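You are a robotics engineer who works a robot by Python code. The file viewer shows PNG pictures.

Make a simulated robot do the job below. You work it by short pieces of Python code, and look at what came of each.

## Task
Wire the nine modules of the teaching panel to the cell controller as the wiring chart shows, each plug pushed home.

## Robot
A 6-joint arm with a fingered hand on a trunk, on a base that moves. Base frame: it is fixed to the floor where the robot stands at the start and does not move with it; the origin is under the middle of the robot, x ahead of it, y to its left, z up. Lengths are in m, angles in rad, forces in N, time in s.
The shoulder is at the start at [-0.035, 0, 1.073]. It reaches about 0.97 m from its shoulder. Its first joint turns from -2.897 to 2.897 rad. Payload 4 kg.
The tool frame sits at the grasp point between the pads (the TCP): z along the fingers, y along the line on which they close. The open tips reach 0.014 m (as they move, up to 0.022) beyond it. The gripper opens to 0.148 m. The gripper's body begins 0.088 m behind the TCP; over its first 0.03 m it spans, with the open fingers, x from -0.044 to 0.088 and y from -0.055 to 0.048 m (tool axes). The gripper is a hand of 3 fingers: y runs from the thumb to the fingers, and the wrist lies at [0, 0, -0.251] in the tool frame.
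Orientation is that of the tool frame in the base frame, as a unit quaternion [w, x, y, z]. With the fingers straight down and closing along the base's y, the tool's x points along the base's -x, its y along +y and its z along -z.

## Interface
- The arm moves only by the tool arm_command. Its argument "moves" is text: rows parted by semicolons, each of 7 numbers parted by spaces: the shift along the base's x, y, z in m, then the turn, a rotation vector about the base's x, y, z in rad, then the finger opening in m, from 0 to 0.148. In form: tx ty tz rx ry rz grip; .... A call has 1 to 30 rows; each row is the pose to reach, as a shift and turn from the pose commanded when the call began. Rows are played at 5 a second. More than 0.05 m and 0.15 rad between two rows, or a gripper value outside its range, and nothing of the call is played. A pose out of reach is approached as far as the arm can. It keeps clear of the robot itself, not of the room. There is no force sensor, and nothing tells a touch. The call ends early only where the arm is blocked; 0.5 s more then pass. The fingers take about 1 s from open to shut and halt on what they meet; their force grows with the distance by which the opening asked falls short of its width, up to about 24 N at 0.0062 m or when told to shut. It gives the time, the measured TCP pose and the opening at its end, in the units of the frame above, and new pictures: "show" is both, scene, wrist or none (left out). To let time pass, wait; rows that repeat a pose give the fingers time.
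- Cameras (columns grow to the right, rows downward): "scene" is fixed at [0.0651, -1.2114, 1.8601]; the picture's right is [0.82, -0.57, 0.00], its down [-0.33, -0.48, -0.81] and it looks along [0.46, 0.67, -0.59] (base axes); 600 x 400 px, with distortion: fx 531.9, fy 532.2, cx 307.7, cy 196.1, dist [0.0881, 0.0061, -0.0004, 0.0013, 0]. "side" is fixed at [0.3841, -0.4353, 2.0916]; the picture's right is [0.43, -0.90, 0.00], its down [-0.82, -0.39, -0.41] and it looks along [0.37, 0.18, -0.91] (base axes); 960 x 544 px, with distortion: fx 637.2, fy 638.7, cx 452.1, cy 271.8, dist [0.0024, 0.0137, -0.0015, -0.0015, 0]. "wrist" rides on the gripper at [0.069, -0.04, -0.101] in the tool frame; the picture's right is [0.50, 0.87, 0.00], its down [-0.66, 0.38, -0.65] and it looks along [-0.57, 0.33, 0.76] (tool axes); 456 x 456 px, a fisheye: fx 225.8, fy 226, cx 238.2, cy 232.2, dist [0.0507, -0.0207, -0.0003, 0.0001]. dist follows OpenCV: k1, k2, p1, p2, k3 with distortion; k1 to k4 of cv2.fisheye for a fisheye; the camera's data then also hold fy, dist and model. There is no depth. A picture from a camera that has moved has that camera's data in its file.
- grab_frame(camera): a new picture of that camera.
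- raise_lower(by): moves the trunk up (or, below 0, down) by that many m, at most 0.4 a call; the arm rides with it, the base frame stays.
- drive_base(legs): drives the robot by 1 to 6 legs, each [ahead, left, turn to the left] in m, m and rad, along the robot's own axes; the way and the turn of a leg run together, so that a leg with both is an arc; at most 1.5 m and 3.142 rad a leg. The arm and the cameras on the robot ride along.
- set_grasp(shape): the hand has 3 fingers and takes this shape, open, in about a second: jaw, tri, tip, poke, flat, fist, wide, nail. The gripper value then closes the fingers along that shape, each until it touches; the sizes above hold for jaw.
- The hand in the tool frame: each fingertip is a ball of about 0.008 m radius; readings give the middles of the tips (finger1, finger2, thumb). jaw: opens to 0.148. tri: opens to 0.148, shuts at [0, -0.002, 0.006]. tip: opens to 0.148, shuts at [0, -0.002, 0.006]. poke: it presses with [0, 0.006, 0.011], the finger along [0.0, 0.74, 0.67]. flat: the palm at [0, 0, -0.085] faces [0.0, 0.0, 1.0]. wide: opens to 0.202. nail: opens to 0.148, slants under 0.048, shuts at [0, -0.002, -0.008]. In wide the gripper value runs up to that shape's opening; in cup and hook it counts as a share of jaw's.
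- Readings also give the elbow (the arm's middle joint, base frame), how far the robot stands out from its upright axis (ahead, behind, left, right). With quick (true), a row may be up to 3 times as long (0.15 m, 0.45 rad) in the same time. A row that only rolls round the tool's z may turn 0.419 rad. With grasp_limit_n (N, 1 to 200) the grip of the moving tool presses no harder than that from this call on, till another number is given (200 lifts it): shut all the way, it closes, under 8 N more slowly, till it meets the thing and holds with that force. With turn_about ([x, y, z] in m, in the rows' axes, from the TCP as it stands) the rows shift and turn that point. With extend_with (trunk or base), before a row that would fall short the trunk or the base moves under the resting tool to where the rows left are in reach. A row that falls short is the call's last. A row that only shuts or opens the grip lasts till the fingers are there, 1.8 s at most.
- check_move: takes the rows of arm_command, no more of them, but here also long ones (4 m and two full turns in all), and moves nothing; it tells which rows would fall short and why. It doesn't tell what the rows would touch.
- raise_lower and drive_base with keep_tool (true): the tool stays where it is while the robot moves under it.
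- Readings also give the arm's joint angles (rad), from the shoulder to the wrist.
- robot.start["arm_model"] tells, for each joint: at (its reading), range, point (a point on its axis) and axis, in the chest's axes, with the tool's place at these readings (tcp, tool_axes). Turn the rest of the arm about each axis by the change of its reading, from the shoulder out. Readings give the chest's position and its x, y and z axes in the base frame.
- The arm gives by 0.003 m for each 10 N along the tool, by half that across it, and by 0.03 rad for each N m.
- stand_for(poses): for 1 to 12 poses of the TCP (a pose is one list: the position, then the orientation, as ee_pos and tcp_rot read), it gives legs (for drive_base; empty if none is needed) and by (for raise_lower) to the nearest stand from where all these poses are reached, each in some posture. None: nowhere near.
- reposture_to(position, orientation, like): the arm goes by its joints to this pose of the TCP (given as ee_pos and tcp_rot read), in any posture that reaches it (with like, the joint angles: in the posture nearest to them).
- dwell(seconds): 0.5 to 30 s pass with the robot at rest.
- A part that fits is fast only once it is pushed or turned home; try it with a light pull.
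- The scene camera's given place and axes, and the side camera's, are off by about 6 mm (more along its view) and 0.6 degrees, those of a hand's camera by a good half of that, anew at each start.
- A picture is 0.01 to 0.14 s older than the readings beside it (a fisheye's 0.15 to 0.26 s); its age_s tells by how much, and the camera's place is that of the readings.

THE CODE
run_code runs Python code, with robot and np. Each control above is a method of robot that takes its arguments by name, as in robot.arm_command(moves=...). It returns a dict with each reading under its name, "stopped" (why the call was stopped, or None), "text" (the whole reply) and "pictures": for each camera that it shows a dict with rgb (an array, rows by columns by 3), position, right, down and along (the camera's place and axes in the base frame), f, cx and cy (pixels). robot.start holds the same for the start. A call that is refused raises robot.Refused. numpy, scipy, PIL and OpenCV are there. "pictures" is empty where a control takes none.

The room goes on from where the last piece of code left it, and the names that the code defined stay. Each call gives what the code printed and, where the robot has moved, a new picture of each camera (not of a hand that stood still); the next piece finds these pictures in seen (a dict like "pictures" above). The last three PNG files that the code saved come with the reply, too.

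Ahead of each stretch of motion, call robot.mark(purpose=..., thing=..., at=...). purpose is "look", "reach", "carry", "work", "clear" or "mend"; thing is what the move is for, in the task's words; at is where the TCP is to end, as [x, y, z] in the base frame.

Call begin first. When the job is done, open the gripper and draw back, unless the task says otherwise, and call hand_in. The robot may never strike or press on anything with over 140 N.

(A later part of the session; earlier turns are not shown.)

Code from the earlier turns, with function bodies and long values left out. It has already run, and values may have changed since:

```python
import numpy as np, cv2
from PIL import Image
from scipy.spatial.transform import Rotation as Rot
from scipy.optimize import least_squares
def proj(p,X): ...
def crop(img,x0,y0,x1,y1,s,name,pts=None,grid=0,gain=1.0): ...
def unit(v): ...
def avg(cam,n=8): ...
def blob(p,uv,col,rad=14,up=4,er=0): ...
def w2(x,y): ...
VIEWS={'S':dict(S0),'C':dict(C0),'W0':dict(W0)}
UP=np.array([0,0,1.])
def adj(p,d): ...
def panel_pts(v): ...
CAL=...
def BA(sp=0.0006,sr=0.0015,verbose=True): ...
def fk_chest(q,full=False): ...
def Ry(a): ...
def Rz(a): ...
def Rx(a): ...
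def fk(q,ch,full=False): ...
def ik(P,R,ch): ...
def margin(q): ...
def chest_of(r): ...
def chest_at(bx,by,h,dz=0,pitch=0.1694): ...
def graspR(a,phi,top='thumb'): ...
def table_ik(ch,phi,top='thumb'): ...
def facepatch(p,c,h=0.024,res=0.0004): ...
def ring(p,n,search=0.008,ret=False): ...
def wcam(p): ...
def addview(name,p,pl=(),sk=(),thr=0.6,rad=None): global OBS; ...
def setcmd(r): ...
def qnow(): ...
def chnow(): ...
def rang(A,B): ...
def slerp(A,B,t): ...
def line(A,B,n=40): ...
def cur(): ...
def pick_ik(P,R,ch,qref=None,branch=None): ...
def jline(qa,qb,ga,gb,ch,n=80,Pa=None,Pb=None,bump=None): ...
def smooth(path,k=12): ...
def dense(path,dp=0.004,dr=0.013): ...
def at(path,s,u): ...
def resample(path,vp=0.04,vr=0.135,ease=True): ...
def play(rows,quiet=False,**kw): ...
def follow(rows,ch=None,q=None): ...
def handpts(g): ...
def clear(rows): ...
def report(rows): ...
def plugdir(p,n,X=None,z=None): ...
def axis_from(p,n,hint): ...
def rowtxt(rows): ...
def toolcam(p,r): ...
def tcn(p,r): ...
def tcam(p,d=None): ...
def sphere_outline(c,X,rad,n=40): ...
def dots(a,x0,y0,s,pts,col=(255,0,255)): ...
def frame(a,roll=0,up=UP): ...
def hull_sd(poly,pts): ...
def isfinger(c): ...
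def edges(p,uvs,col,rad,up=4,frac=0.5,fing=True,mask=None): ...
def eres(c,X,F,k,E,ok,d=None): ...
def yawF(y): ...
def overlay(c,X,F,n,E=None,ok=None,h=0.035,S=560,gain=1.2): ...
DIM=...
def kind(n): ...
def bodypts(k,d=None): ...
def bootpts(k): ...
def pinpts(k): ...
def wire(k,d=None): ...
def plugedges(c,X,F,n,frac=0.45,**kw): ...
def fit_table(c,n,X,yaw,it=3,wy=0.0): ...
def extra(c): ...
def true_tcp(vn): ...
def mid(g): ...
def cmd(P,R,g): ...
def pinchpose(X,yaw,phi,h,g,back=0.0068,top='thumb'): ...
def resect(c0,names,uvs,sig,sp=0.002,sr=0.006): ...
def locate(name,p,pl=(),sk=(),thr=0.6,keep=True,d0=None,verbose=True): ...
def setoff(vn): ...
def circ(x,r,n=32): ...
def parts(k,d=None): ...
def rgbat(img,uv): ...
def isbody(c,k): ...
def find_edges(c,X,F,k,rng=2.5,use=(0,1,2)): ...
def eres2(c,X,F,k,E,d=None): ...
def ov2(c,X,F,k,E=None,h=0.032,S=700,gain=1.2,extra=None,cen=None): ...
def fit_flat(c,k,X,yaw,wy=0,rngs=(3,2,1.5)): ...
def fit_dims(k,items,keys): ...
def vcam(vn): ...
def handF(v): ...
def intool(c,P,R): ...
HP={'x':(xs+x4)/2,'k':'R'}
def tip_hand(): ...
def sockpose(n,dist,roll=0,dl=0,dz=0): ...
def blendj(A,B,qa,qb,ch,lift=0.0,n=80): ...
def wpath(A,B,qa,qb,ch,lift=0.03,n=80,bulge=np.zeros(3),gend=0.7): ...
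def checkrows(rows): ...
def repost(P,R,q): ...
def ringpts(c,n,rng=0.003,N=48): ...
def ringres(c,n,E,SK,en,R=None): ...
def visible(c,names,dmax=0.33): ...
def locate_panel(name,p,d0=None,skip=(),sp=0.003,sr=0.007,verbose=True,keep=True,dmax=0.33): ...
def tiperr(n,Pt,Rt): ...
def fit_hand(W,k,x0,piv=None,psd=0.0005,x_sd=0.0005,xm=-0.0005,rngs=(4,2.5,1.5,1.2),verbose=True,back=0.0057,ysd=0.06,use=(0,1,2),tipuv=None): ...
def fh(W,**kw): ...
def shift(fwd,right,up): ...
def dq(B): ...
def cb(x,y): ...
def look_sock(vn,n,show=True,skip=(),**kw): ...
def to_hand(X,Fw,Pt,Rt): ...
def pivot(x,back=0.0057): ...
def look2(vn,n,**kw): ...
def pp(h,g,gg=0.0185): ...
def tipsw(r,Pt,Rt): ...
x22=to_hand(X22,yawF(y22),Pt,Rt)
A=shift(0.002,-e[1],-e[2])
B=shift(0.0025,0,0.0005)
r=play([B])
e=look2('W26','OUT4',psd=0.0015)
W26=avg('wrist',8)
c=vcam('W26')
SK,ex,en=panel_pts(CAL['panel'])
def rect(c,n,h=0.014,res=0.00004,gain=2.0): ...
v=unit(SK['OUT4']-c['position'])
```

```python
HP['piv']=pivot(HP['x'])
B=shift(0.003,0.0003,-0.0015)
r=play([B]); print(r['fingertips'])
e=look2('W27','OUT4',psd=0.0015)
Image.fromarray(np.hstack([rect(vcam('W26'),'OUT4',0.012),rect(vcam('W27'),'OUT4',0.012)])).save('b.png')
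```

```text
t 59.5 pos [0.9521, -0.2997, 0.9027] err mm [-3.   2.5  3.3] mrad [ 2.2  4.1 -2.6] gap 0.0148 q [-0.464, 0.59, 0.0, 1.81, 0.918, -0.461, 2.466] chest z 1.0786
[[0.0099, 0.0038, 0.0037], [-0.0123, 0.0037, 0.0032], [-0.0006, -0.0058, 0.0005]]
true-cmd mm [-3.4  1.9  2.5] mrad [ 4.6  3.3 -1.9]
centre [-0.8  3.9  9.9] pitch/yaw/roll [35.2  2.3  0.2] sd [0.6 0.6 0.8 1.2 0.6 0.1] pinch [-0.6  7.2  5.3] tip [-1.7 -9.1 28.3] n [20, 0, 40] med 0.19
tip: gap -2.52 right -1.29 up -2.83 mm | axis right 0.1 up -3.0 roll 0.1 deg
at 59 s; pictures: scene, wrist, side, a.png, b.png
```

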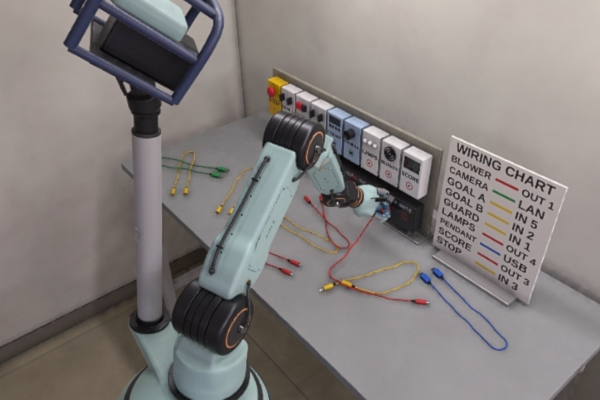

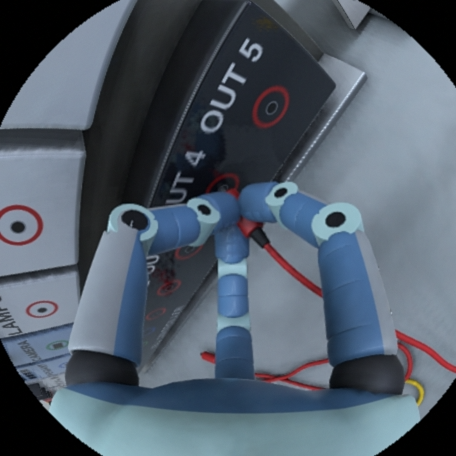

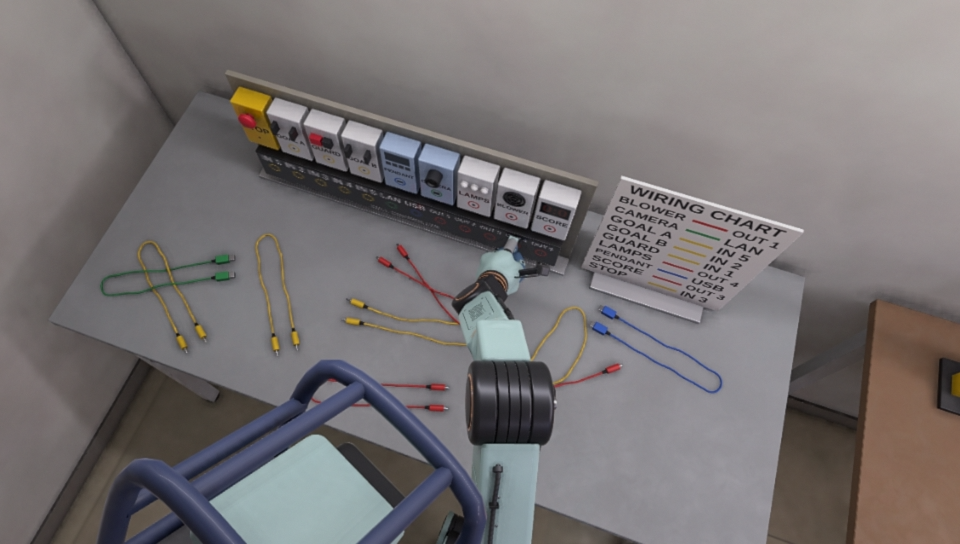

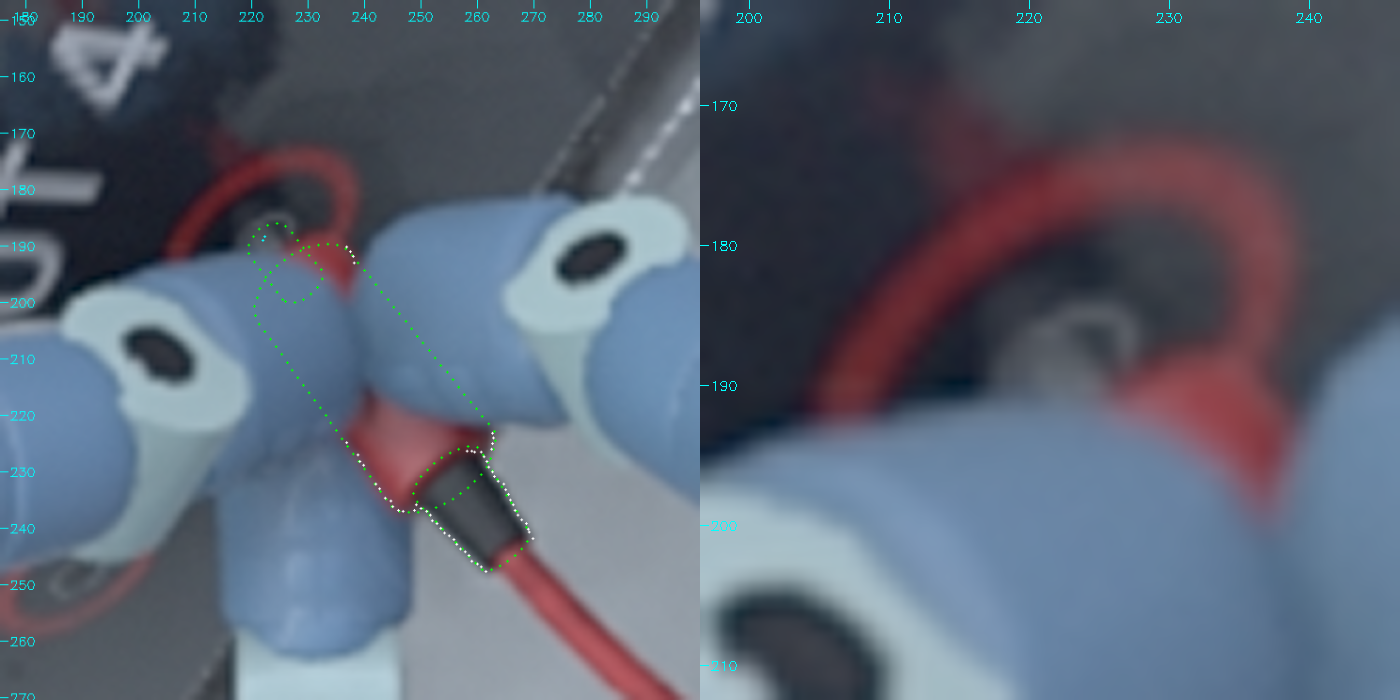

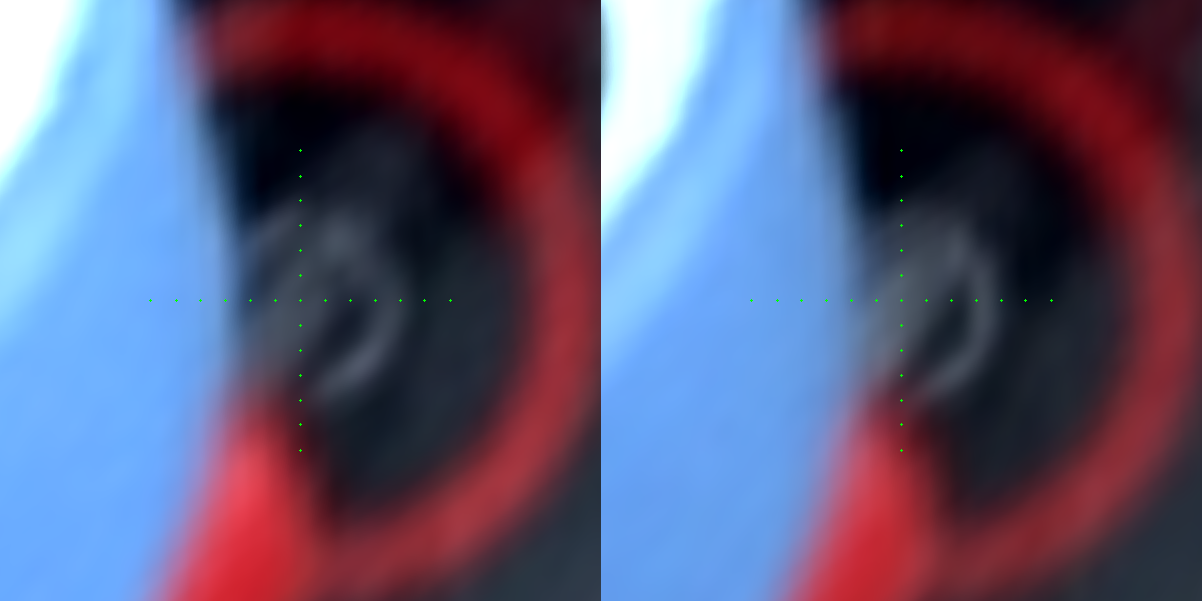

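```python
xk=x22.copy()
for vn in ('W22','W23','W24','W25','W26','W27'):
    HP['x']=xk; xk=fh(VIEWS[vn],x_sd=0.0001,xm=0.0,y0=x22[4],ysd=0.004,use=(0,2)); Pt,Rt=true_tcp(vn)
    if vn!='W22': tiperr('OUT4',Pt,Rt)
Image.fromarray(np.vstack([np.hstack([crop(VIEWS[v]['rgb'],200,170,280,250,7,None,gain=1.5,grid=10) for v in p_]) for p_ in (('W22','W23','W24'),('W25','W26','W27'))])).save('a.png')
```

```text
centre [-0.2  0.6  9.6] pitch/yaw/roll [37.9  2.5  0.2] sd [0.1 0.2 0.3 0.7 0.2 0.1] pinch [0.  4.1 5.1] tip [ -1.2 -13.2  27.3] n [22, 0, 30] med 0.17
centre [-0.3  1.8 10.3] pitch/yaw/roll [36.   2.5  0.2] sd [0.1 0.2 0.3 0.8 0.2 0.1] pinch [-0.   5.1  5.7] tip [ -1.2 -11.4  28.4] n [18, 0, 36] med 0.12
tip: gap 11.30 right -0.49 up -2.57 mm | axis right -0.0 up -2.2 roll 0.0 deg
centre [-0.3  1.9  9.9] pitch/yaw/roll [36.3  2.5  0.2] sd [0.1 0.3 0.3 0.8 0.2 0.1] pinch [-0.   5.2  5.3] tip [ -1.2 -11.4  28. ] n [13, 0, 36] med 0.12
tip: gap 2.11 right 0.10 up 0.51 mm | axis right 0.0 up -1.8 roll 0.0 deg
centre [-0.2  2.9 10.1] pitch/yaw/roll [35.   2.5  0.2] sd [0.1 0.2 0.3 0.8 0.2 0.1] pinch [0.  6.2 5.4] tip [-1.2 -9.9 28.5] n [22, 0, 38] med 0.16
tip: gap 0.02 right -0.37 up -1.38 mm | axis right 0.0 up -3.1 roll 0.1 deg
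centre [-0.3  3.3  9.5] pitch/yaw/roll [31.8  2.5  0.2] sd [0.1 0.3 0.3 1.  0.2 0.1] pinch [-0.   6.3  4.7] tip [-1.2 -8.5 28.6] n [15, 0, 43] med 0.2
tip: gap -0.40 right -0.95 up -1.86 mm | axis right 0.0 up -6.3 roll 0.2 deg
centre [-0.3  3.5  9.1] pitch/yaw/roll [35.1  2.5  0.2] sd [0.1 0.3 0.2 0.9 0.2 0.1] pinch [-0.   6.7  4.5] tip [-1.2 -9.4 27.5] n [23, 0, 41] med 0.18
tip: gap -2.11 right -0.84 up -2.05 mm | axis right -0.0 up -3.1 roll 0.1 deg
at 59 s; pictures: a.png
```

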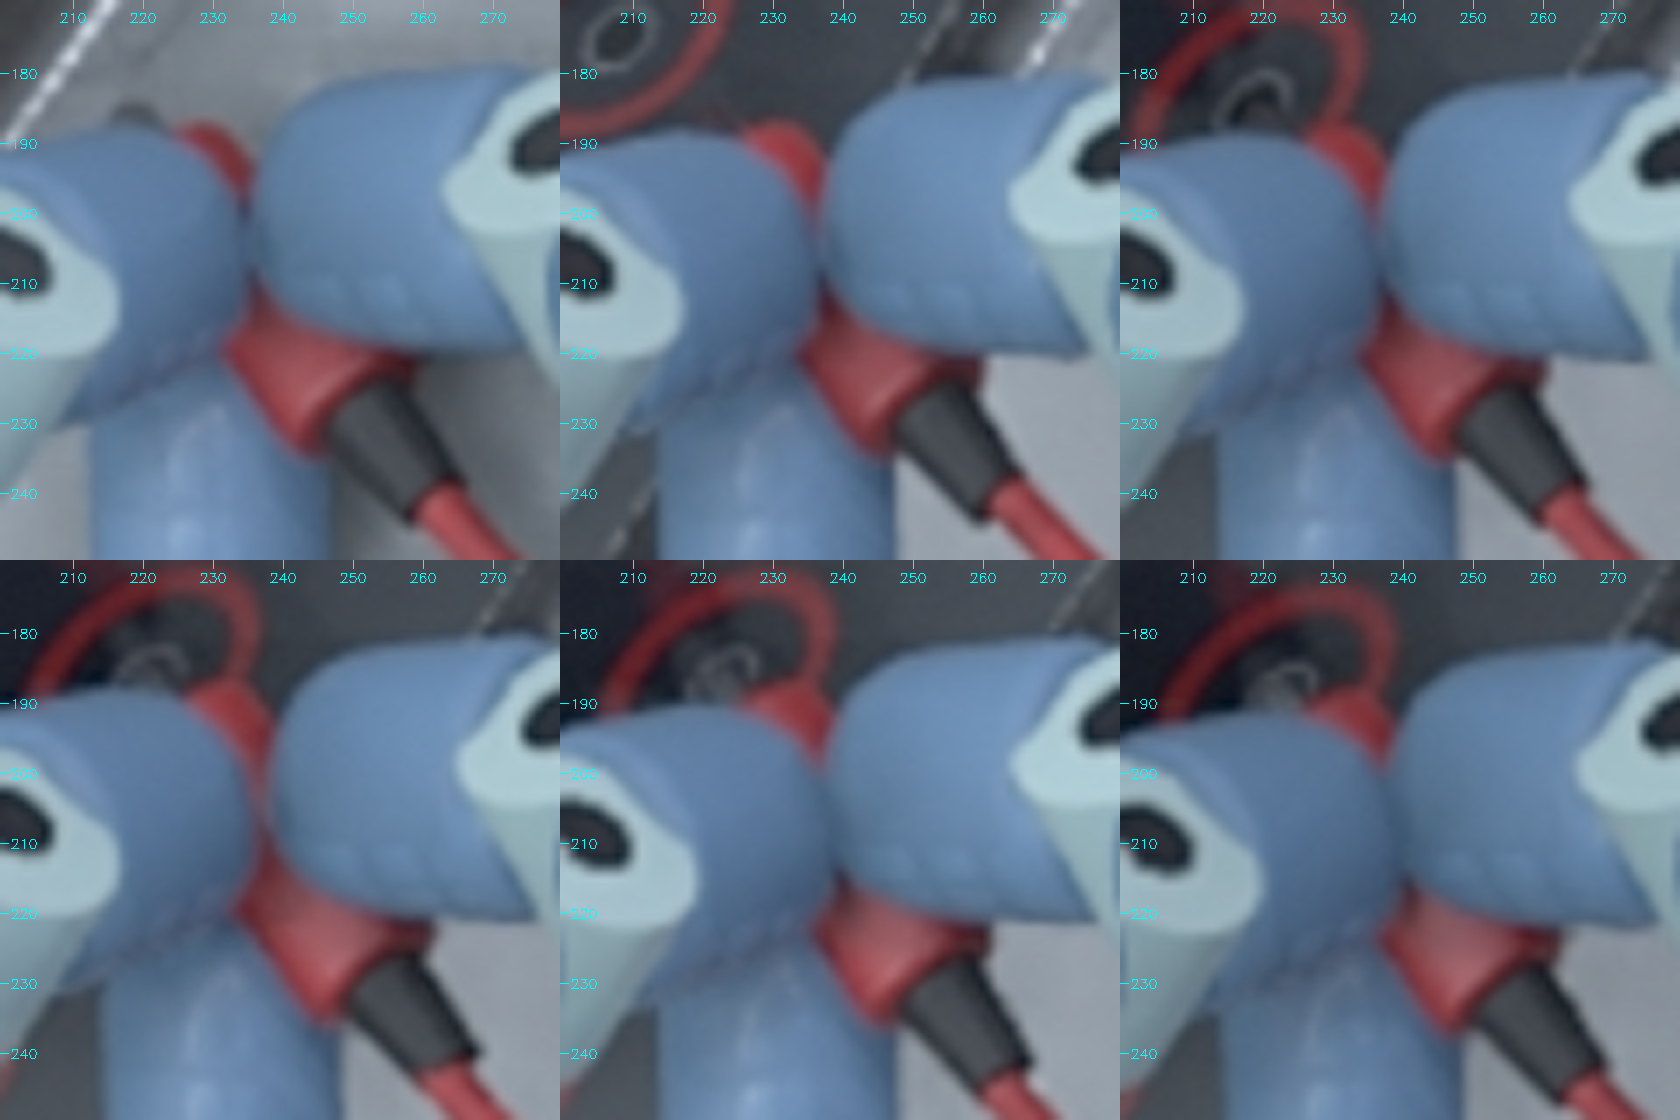

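```python
def look3(vn,n,**kw):
    kw.setdefault('x_sd',0.00015); kw.setdefault('ysd',0.005)
    return look_sock(vn,n,xm=HP['xm'],y0=HP['y0'],**kw)
HP['xm']=0.0
B=shift(0.0025,0.0003,-0.0002)
r=play([B]); print(r['fingertips'])
e=look3('W28','OUT4')
Image.fromarray(np.hstack([rect(vcam('W27'),'OUT4',0.012),rect(vcam('W28'),'OUT4',0.012)])).save('b.png')
```

```text
t 60.2 pos [0.9541, -0.3001, 0.9023] err mm [-3.6  2.1  3.1] mrad [ 4.1  2.2 -3.2] gap 0.014 q [-0.463, 0.592, 0.0, 1.806, 0.918, -0.457, 2.464] chest z 1.0782
[[0.0112, 0.005, 0.0041], [-0.0118, 0.0049, 0.0033], [0.0002, -0.0059, 0.002]]
true-cmd mm [-5.2  1.6  2.9] mrad [ 4.6  2.8 -1.3]
centre [-0.2  4.   9.1] pitch/yaw/roll [36.9  2.4  0.2] sd [0.1 0.2 0.3 0.9 0.3 0.1] pinch [-0.   7.5  4.5] tip [-1.2 -9.4 27. ] n [24, 0, 41] med 0.17
tip: gap -2.47 right -0.44 up -1.46 mm | axis right -0.0 up -1.3 roll 0.0 deg
at 60 s; pictures: scene, wrist, side, a.png, b.png
```

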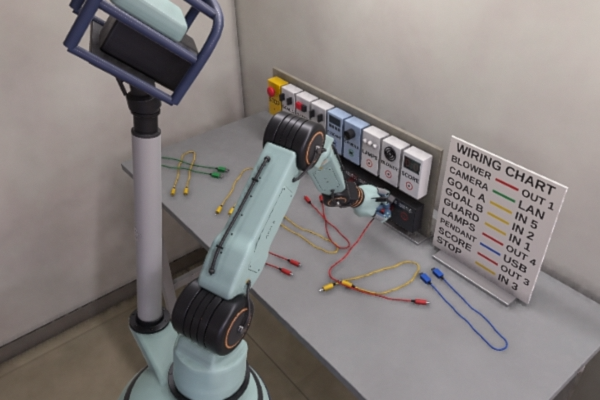

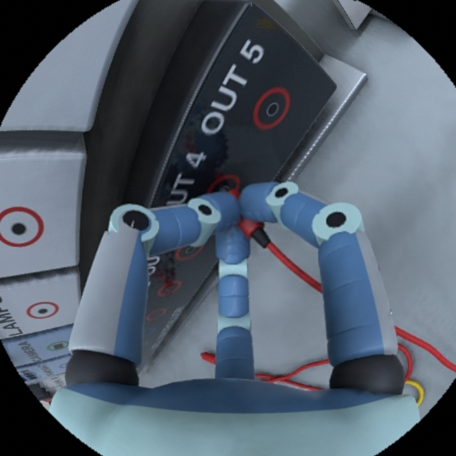

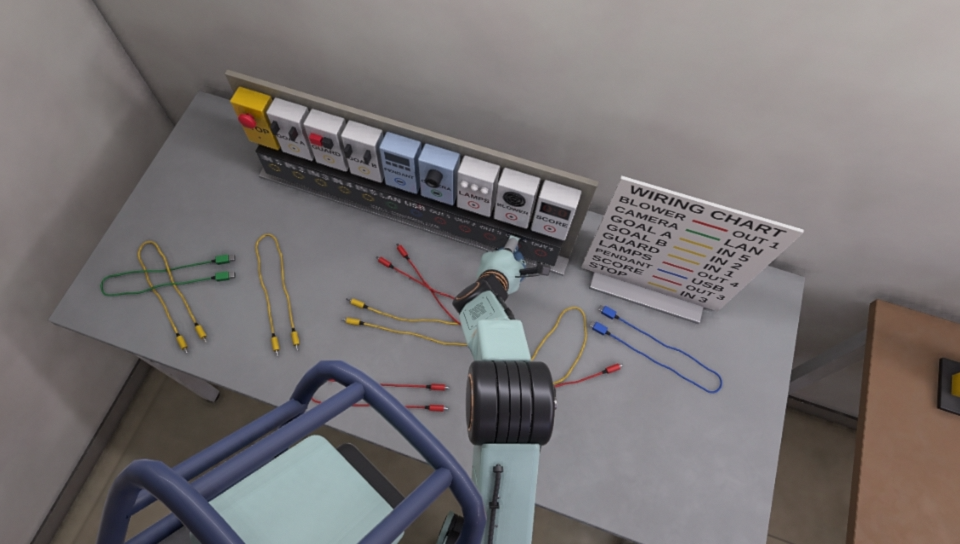

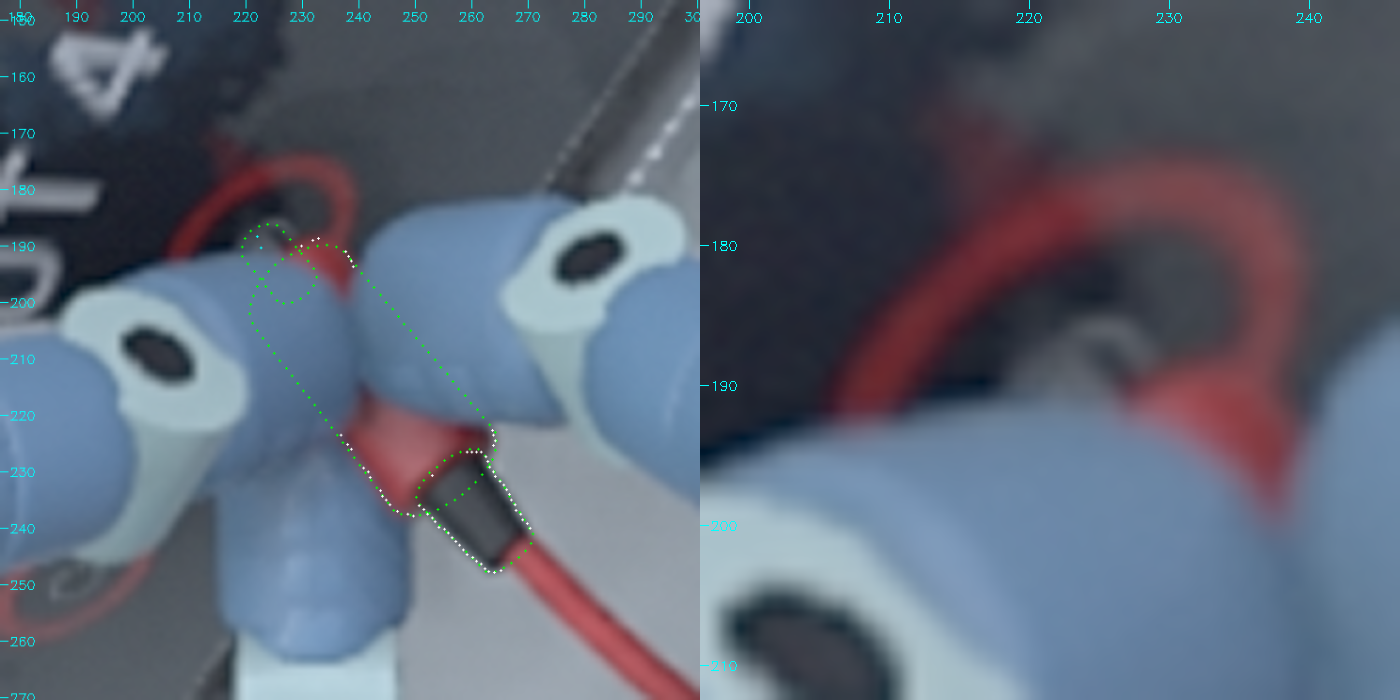

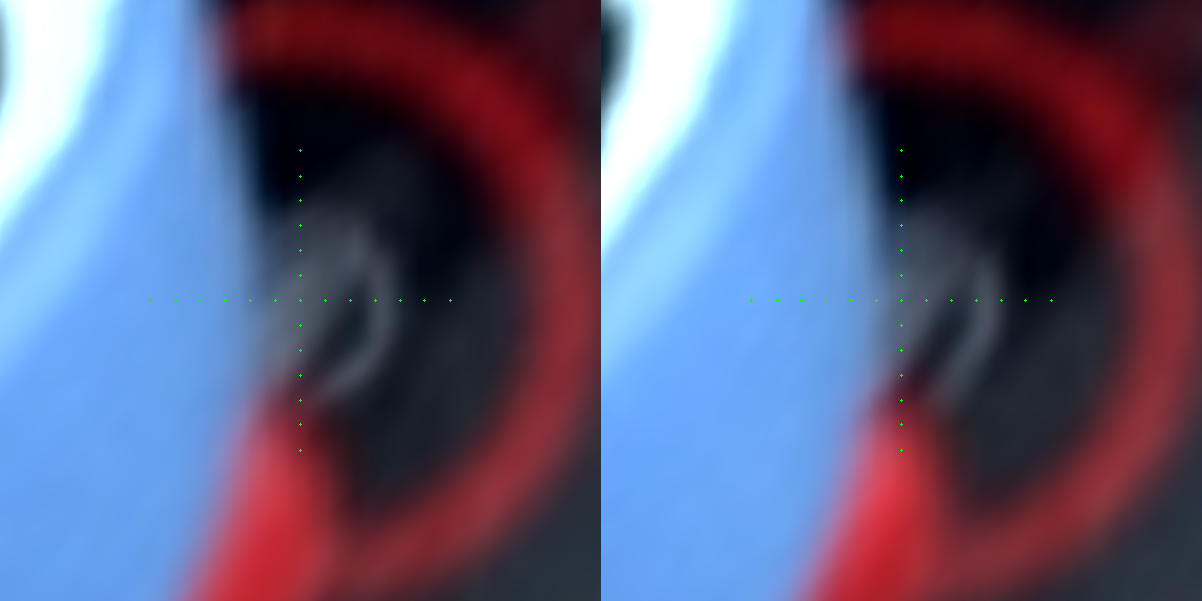

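```python
B=shift(-0.0095,0,0.0008)
r=play([B]); print(r['fingertips'])
e=look3('W29','OUT4')
Image.fromarray(np.hstack([rect(vcam('W28'),'OUT4',0.012),rect(vcam('W29'),'OUT4',0.012)])).save('b.png')
```

```text
t 60.9 pos [0.9521, -0.3008, 0.9027] err mm [3.9 2.4 2.7] mrad [-0.2 -2.3 -3.8] gap 0.0132 q [-0.466, 0.585, 0.0, 1.826, 0.899, -0.476, 2.484] chest z 1.0775
[[0.0096, 0.0026, 0.0037], [-0.0127, 0.0035, 0.0044], [-0.0003, -0.0075, 0.0028]]
true-cmd mm [3.1 1.7 2.9] mrad [-0.1 -4.3 -1. ]
centre [-0.2  2.8 10. ] pitch/yaw/roll [37.2  2.4  0.2] sd [0.1 0.3 0.3 1.  0.3 0.1] pinch [0.  6.3 5.4] tip [ -1.2 -10.8  27.8] n [15, 0, 41] med 0.16
tip: gap -2.75 right 0.43 up 0.03 mm | axis right -0.0 up -0.6 roll -0.3 deg
at 61 s; pictures: scene, wrist, side, a.png, b.png
```

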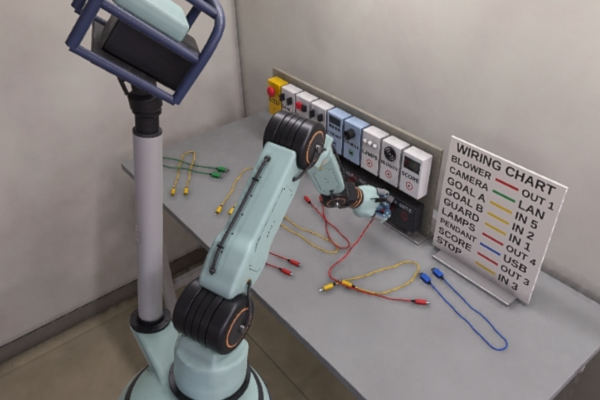

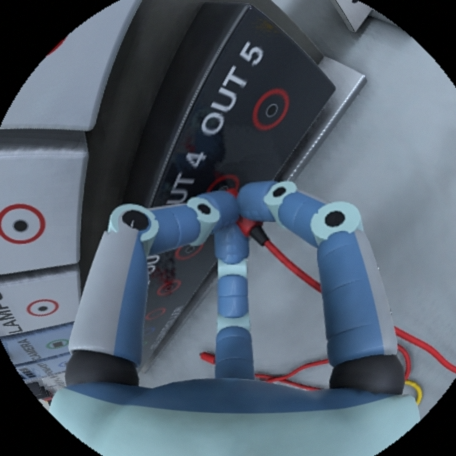

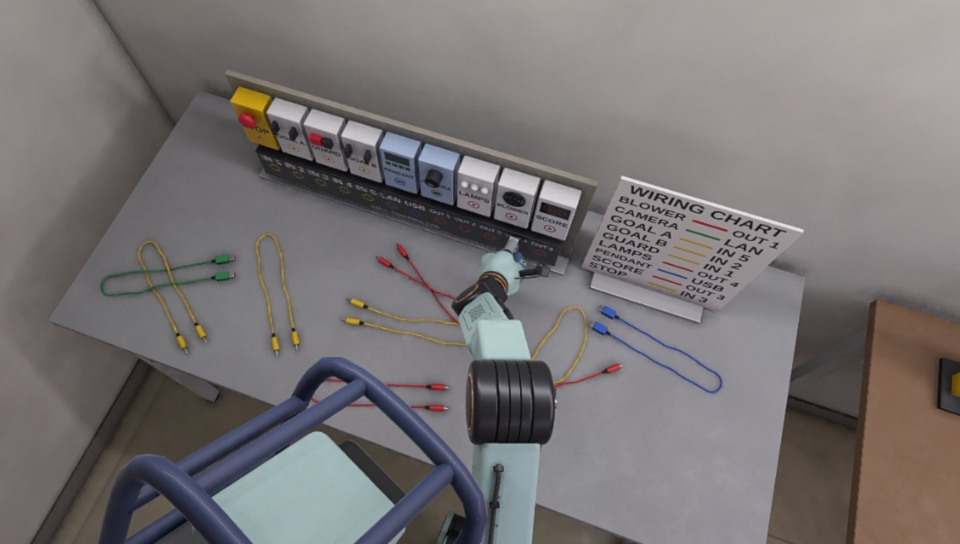

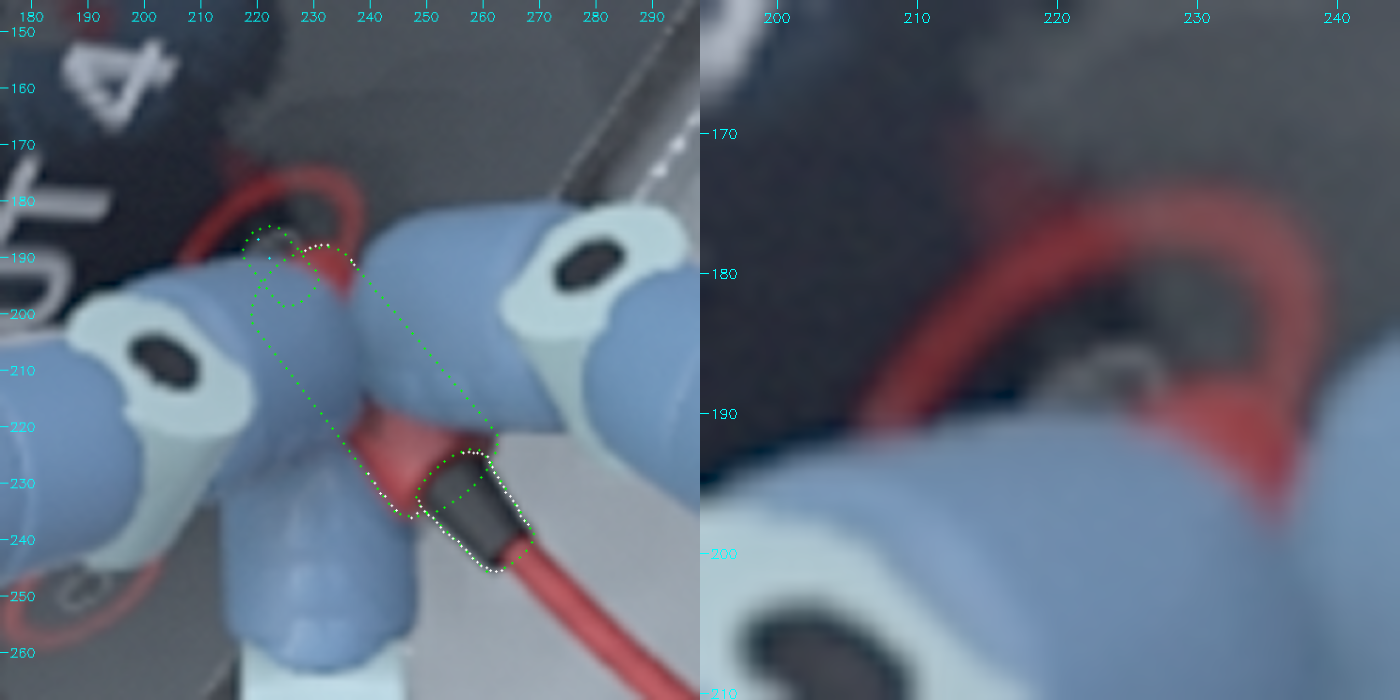

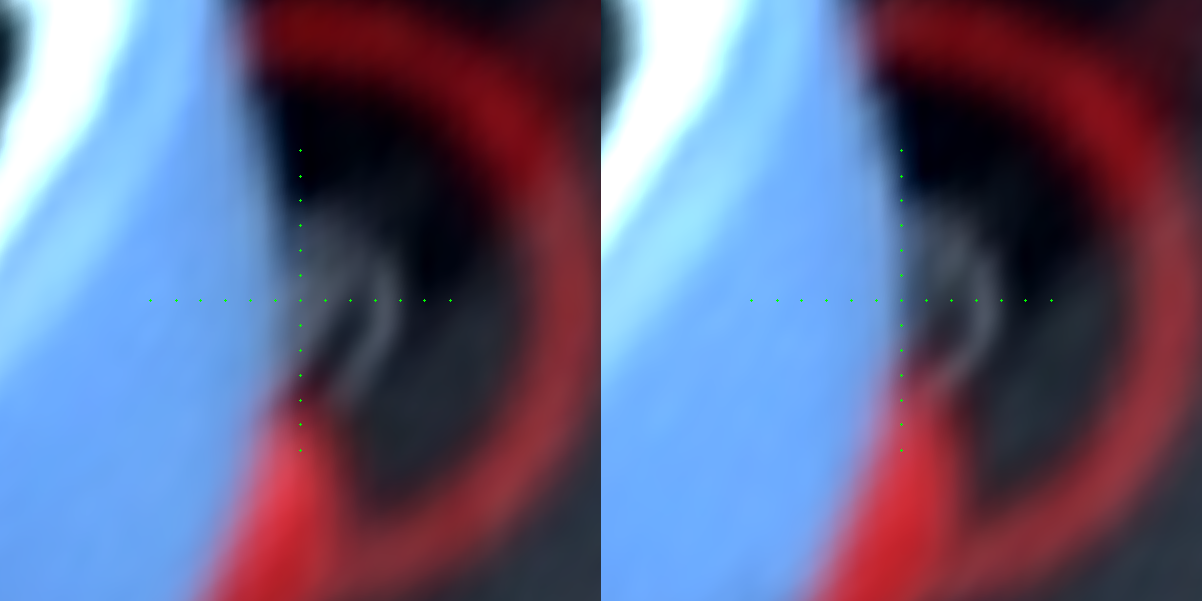

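```python
A=shift(0.005,0,0); B=shift(0.009,0,0.0002)
r=play([A,B]); print(r['fingertips'])
e=look3('W30','OUT4')
Image.fromarray(np.hstack([rect(vcam('W29'),'OUT4',0.012),rect(vcam('W30'),'OUT4',0.012)])).save('b.png')
```

```text
t 61.8 pos [0.9555, -0.3017, 0.9016] err mm [-1.7  0.6  1.4] mrad [-0.3  2.7 -0.6] gap 0.0146 q [-0.464, 0.593, 0.0, 1.805, 0.92, -0.461, 2.457] chest z 1.0777
[[0.0111, 0.0033, 0.0033], [-0.0112, 0.005, 0.0039], [0.0, -0.0054, 0.002]]
true-cmd mm [-3.5  1.6  2.3] mrad [-0.6 -0.8 -0.2]
centre [-0.2  5.5  9.6] pitch/yaw/roll [41.   2.4  0.2] sd [0.1 0.2 0.3 0.8 0.3 0.1] pinch [0.  9.2 5.3] tip [-1.2 -9.2 26.5] n [28, 0, 43] med 0.14
tip: gap -3.11 right -0.30 up -0.88 mm | axis right -0.1 up 2.9 roll -0.5 deg
at 62 s; pictures: scene, wrist, side, a.png, b.png
```

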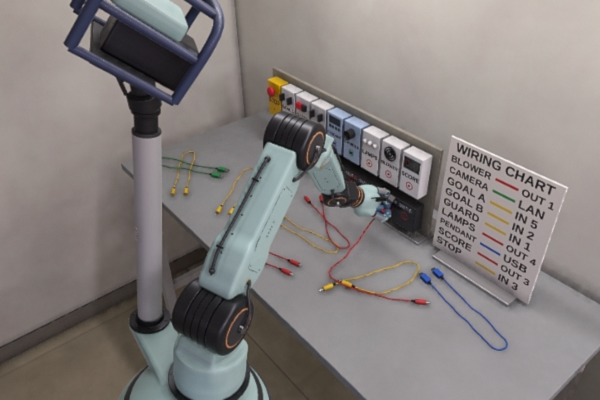

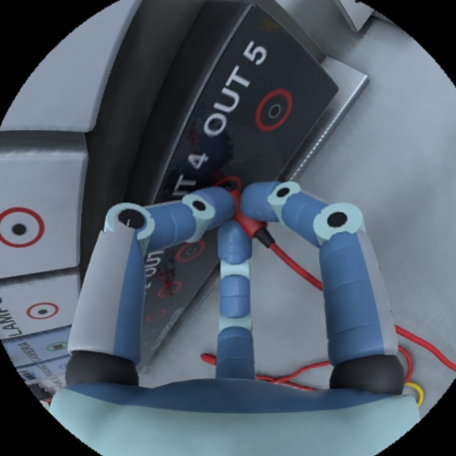

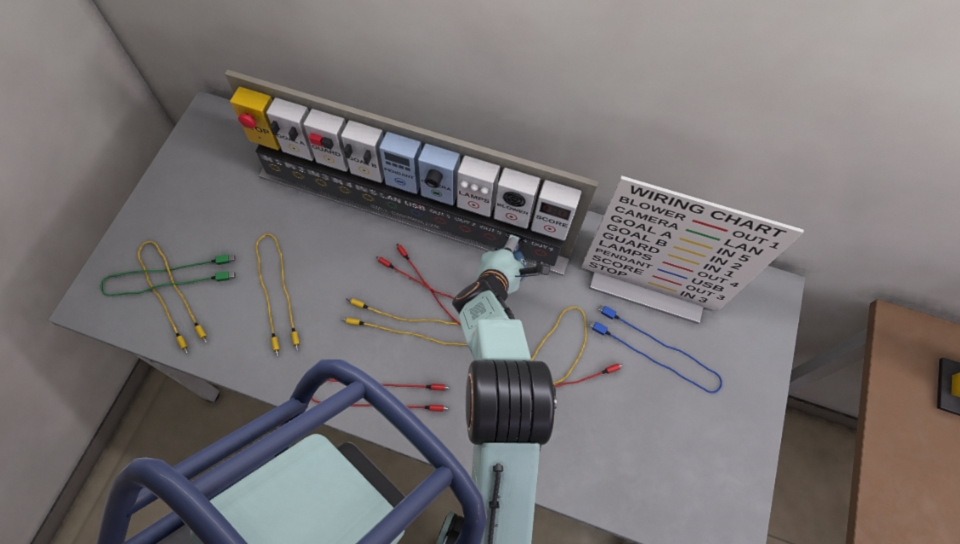

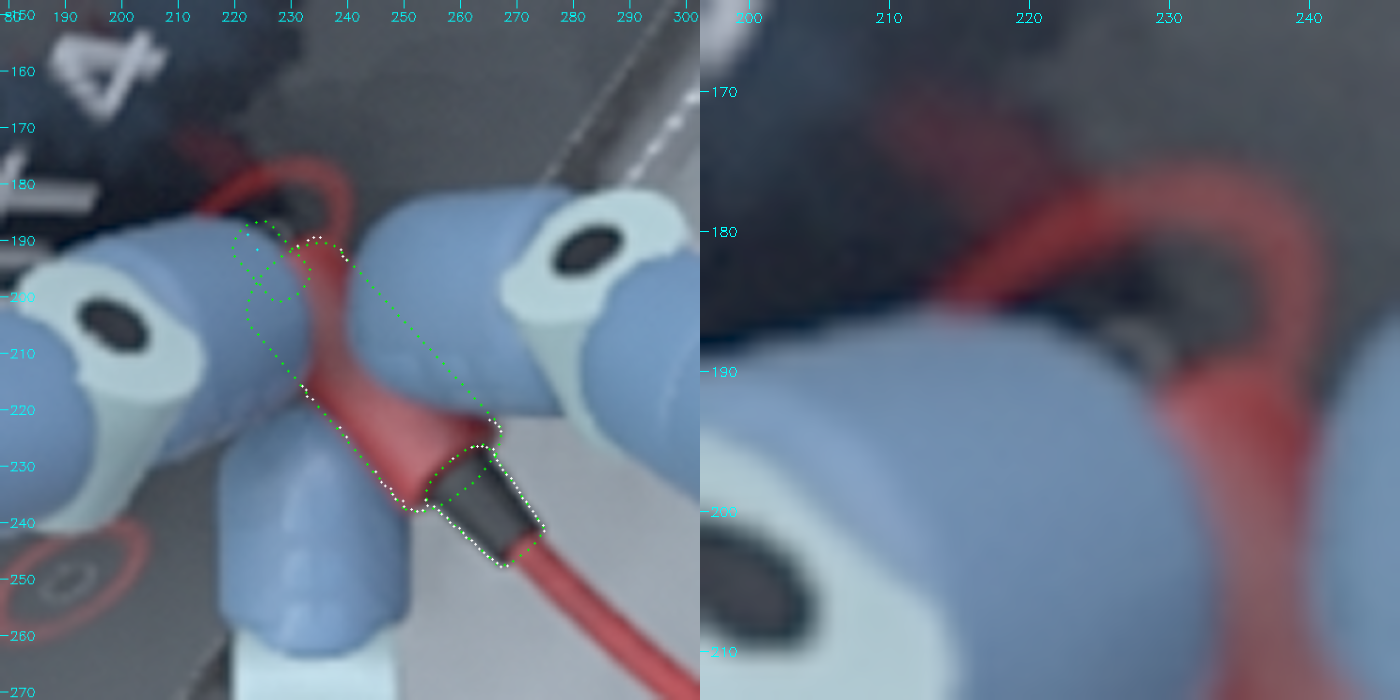

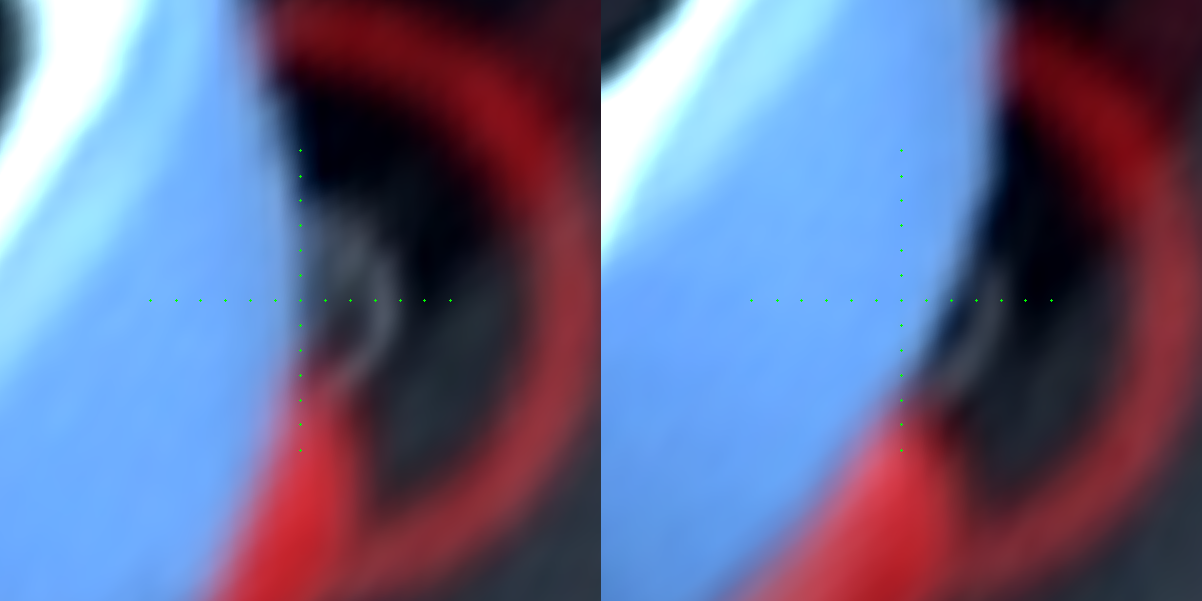

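```python
B=shift(-0.004,0,-0.001)
r=play([(B[0],B[1],0.028)]); print(r['fingertips'])
_=avg('wrist',1); W31=avg('wrist',4)
c,Es=locate_panel('W31',W31,verbose=False); Pt,Rt=setoff('W31')
def fit_socketed(c,n,k,dep=0.003,ang=(0,0),free=0.0003,rngs=(6,4,2.5,1.5),use=(0,2),verbose=True):
    SK,ex,en=panel_pts(CAL['panel']); v=np.array([dep,ang[0],ang[1],0,0.])
    def pose(v):
        a=unit(en+ex*v[1]+UP*v[2]); return SK[n]+ex*v[3]+UP*v[4]-a*(DIM[k]['L']/2+DIM[k]['pl']-v[0]),frame(a)
    for rng in rngs:
        E=find_edges(c,*pose(v),k,rng,use=use)
        def f(w):
            q=eres2(c,*pose(w),k,E)/0.5; return np.r_[np.sign(q)*np.sqrt(np.log1p(q*q))*0.7,w[3:]/free,w[1:3]/0.2]
        s=least_squares(f,v,x_scale=[1e-3,.03,.03,1e-3,1e-3]); v=s.x
    sd=np.sqrt(np.diag(np.linalg.inv(s.jac.T@s.jac)))
    if verbose: print(n,'depth %.2f (sd %.2f) shoulder gap %.2f | axis right %.1f up %.1f | off %.2f %.2f | n %d med %.2f'%(v[0]*1e3,sd[0]*1e3,(DIM[k]['pl']-v[0])*1e3,*np.degrees(v[1:3]),*(v[3:]*1e3),len(E),np.median(np.abs(eres2(c,*pose(v),k,E)))))
    return (*pose(v),E,v)
X,F,E,v=fit_socketed(c,'OUT4','R',ang=(0,0.08))
Image.fromarray(np.hstack([ov2(c,X,F,'R',E,S=800,gain=1.6,h=0.036),crop(W31['rgb'],205,170,255,220,16,None,gain=1.8,grid=10)])).save('a.png')
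```

```text
t 62.5 pos [0.9548, -0.3007, 0.8999] err mm [1.6 2.  0.7] mrad [-2.6 -3.7 -1.9] gap 0.023 q [-0.464, 0.595, 0.0, 1.81, 0.908, -0.469, 2.471] chest z 1.0785
[[0.013, 0.0057, 0.0043], [-0.0154, 0.0062, 0.0036], [0.0002, -0.011, 0.0023]]
true-cmd mm [0.8 1.8 1.7] mrad [-0.8 -3.  -0.8]
OUT4 depth 3.13 (sd 0.34) shoulder gap 5.17 | axis right 0.4 up 4.4 | off 0.15 -0.02 | n 100 med 0.16
at 63 s; pictures: scene, wrist, side, a.png
```

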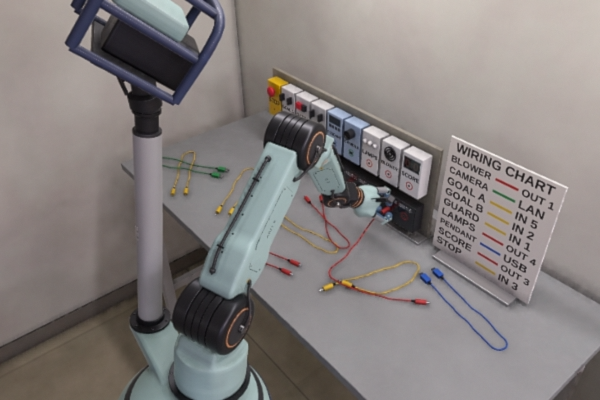

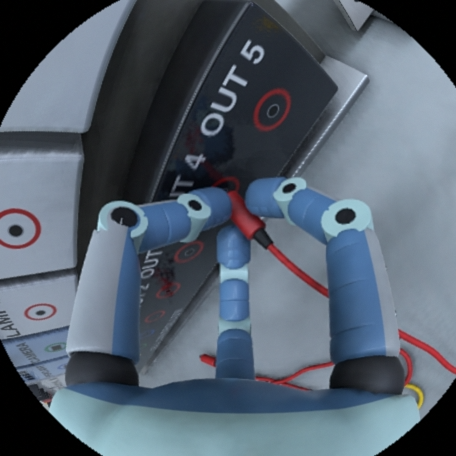

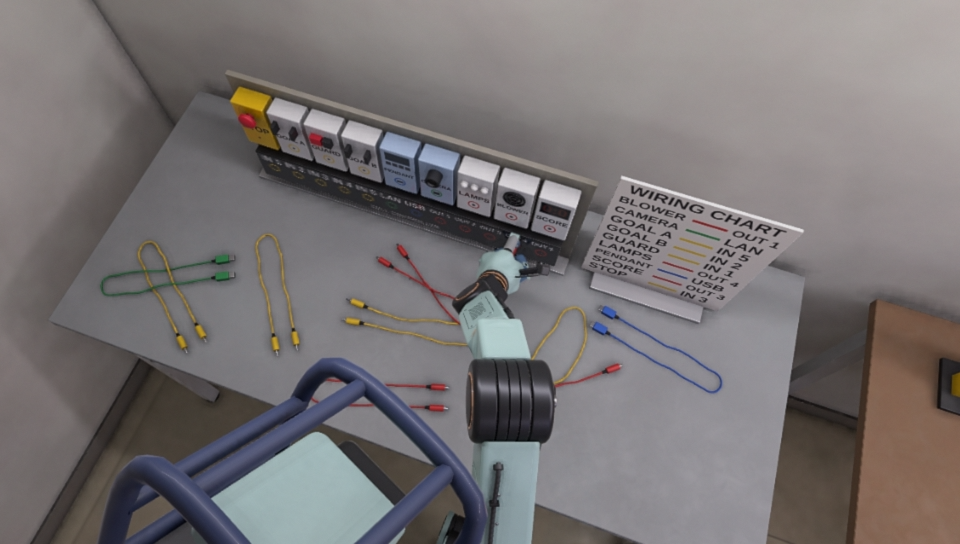

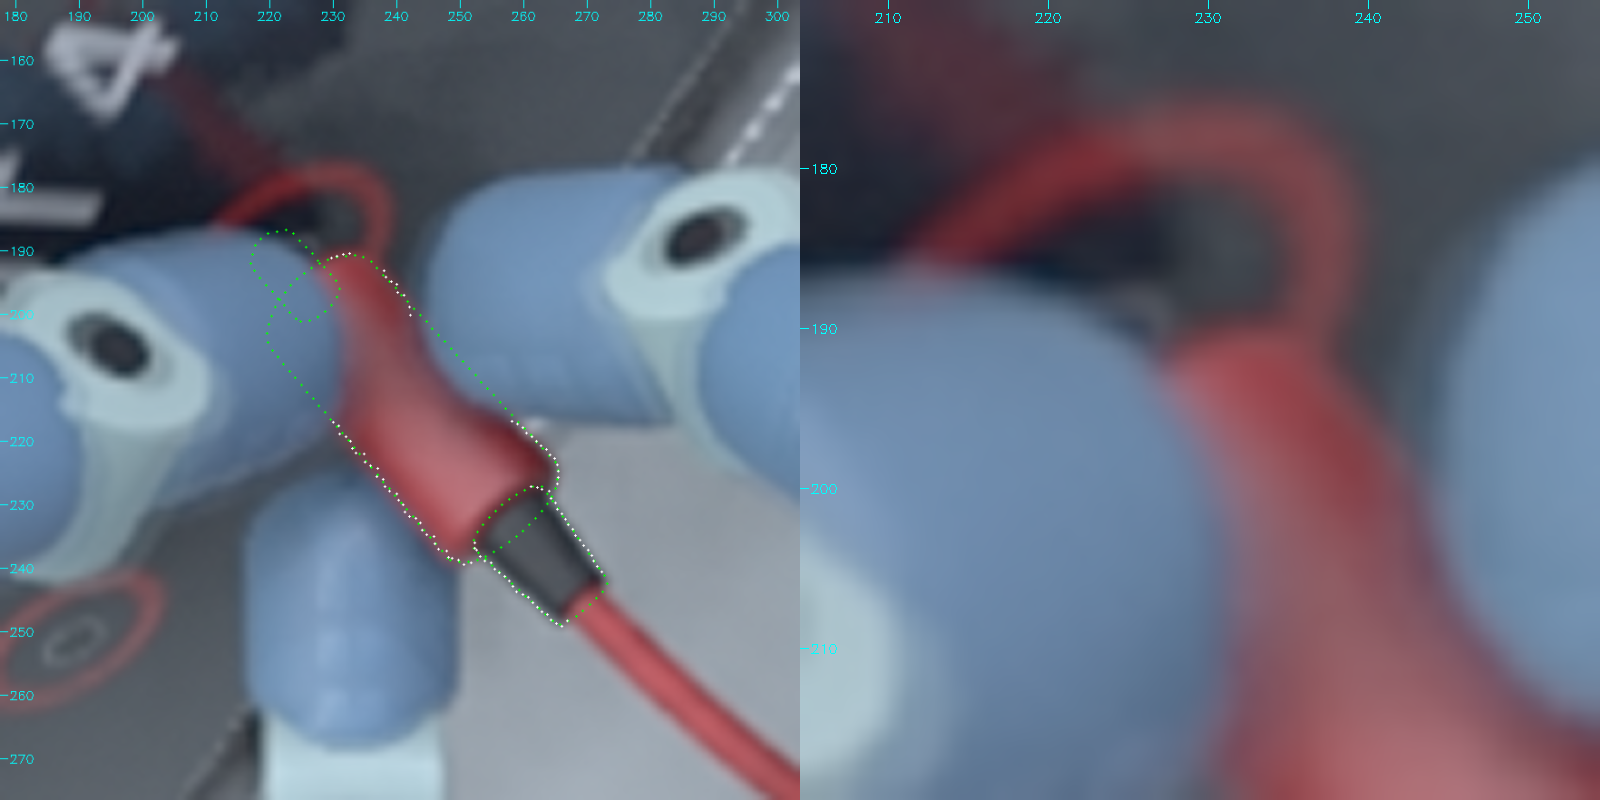

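```python
def chuckpose(n,k,dep,phi,g,along=0.020,yaw=0.0,roll=0.0,dz=0,dl=0):
    SK,ex,en=panel_pts(CAL['panel']); a=Rz(yaw)@en; R=Rot.from_rotvec(en*roll).as_matrix()@graspR(a,phi)
    m=SK[n]-en*(DIM[k]['pl']-dep+along)+UP*dz+ex*dl
    return cmd(m-R@np.array([0,0,0.006]),R,g)
B=chuckpose('OUT4','R',0.0031,np.radians(13),0.034,yaw=np.radians(-3),dz=-0.0015)
rows=resample(line(cur(),B),vp=0.006,vr=0.11); rows=[(cur()[0],cur()[1],0.034)]+[(P,R,0.034) for P,R,g in rows]; report(rows)
r=play(rows); print(r['fingertips'])
_=avg('wrist',1); W32=avg('wrist',3)
c,Es=locate_panel('W32',W32); Pt,Rt=setoff('W32')
X,F,E,v=fit_socketed(c,'OUT4','R',ang=(0,0.08),use=(0,1,2))
print('plug in hand',to_hand(X,F,Pt,Rt))
u=proj(c,SK['OUT4'])[0]
Image.fromarray(np.hstack([ov2(c,X,F,'R',E,S=800,gain=1.6,h=0.04),crop(W32['rgb'],int(u[0])-22,int(u[1])-22,int(u[0])+28,int(u[1])+28,16,None,gain=1.8,grid=10)])).save('a.png')
```

```text
rows 7 clear table/panel/chart/wall [ 0.049 -0.007  0.119  0.902]
 margin 0.07 max dq [0.01 0.05 0.   0.04 0.12 0.16 0.13] end q [-0.49  0.77  0.    1.94  0.49 -1.12  2.94]
t 64.8 pos [0.9471, -0.3012, 0.8955] err mm [1.8 1.9 3.1] mrad [ 0.  -4.3  3.2] gap 0.0353 q [-0.492, 0.764, 0.0, 1.941, 0.489, -1.122, 2.934] chest z 1.0785
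[[0.0219, 0.0133, 0.0058], [-0.022, 0.0112, 0.0059], [0.0004, -0.0262, 0.0054]]
W32 sd [0.3 0.2 0.2 1.1 1.6 1. ] {'USB': (20, -0.5, 0.12, 10.8), 'OUT1': (29, 0.09, 0.16, 10.8), 'OUT2': (46, 0.04, 0.13, 10.84), 'OUT3': (48, 0.05, 0.05, 10.83), 'OUT4': (25, 0.02, -0.03, 10.8), 'OUT5': (48, 0.01, -0.01, 10.84), 'CAMERA': (9, -0.92, -0.06, 10.8), 'LAMPS': (48, -0.18, 0.12, 10.65), 'BLOWER': (48, -0.02, -0.07, 10.68)}
true-cmd mm [0.1 1.9 1.5] mrad [6.  8.5 3.6]
OUT4 depth 2.89 (sd 0.61) shoulder gap 5.41 | axis right 0.9 up 5.8 | off 0.41 0.12 | n 89 med 0.36
plug in hand [ 0.     -0.0014  0.0122  0.3385  0.0325 -0.0042]
at 65 s; pictures: scene, wrist, side, a.png
```

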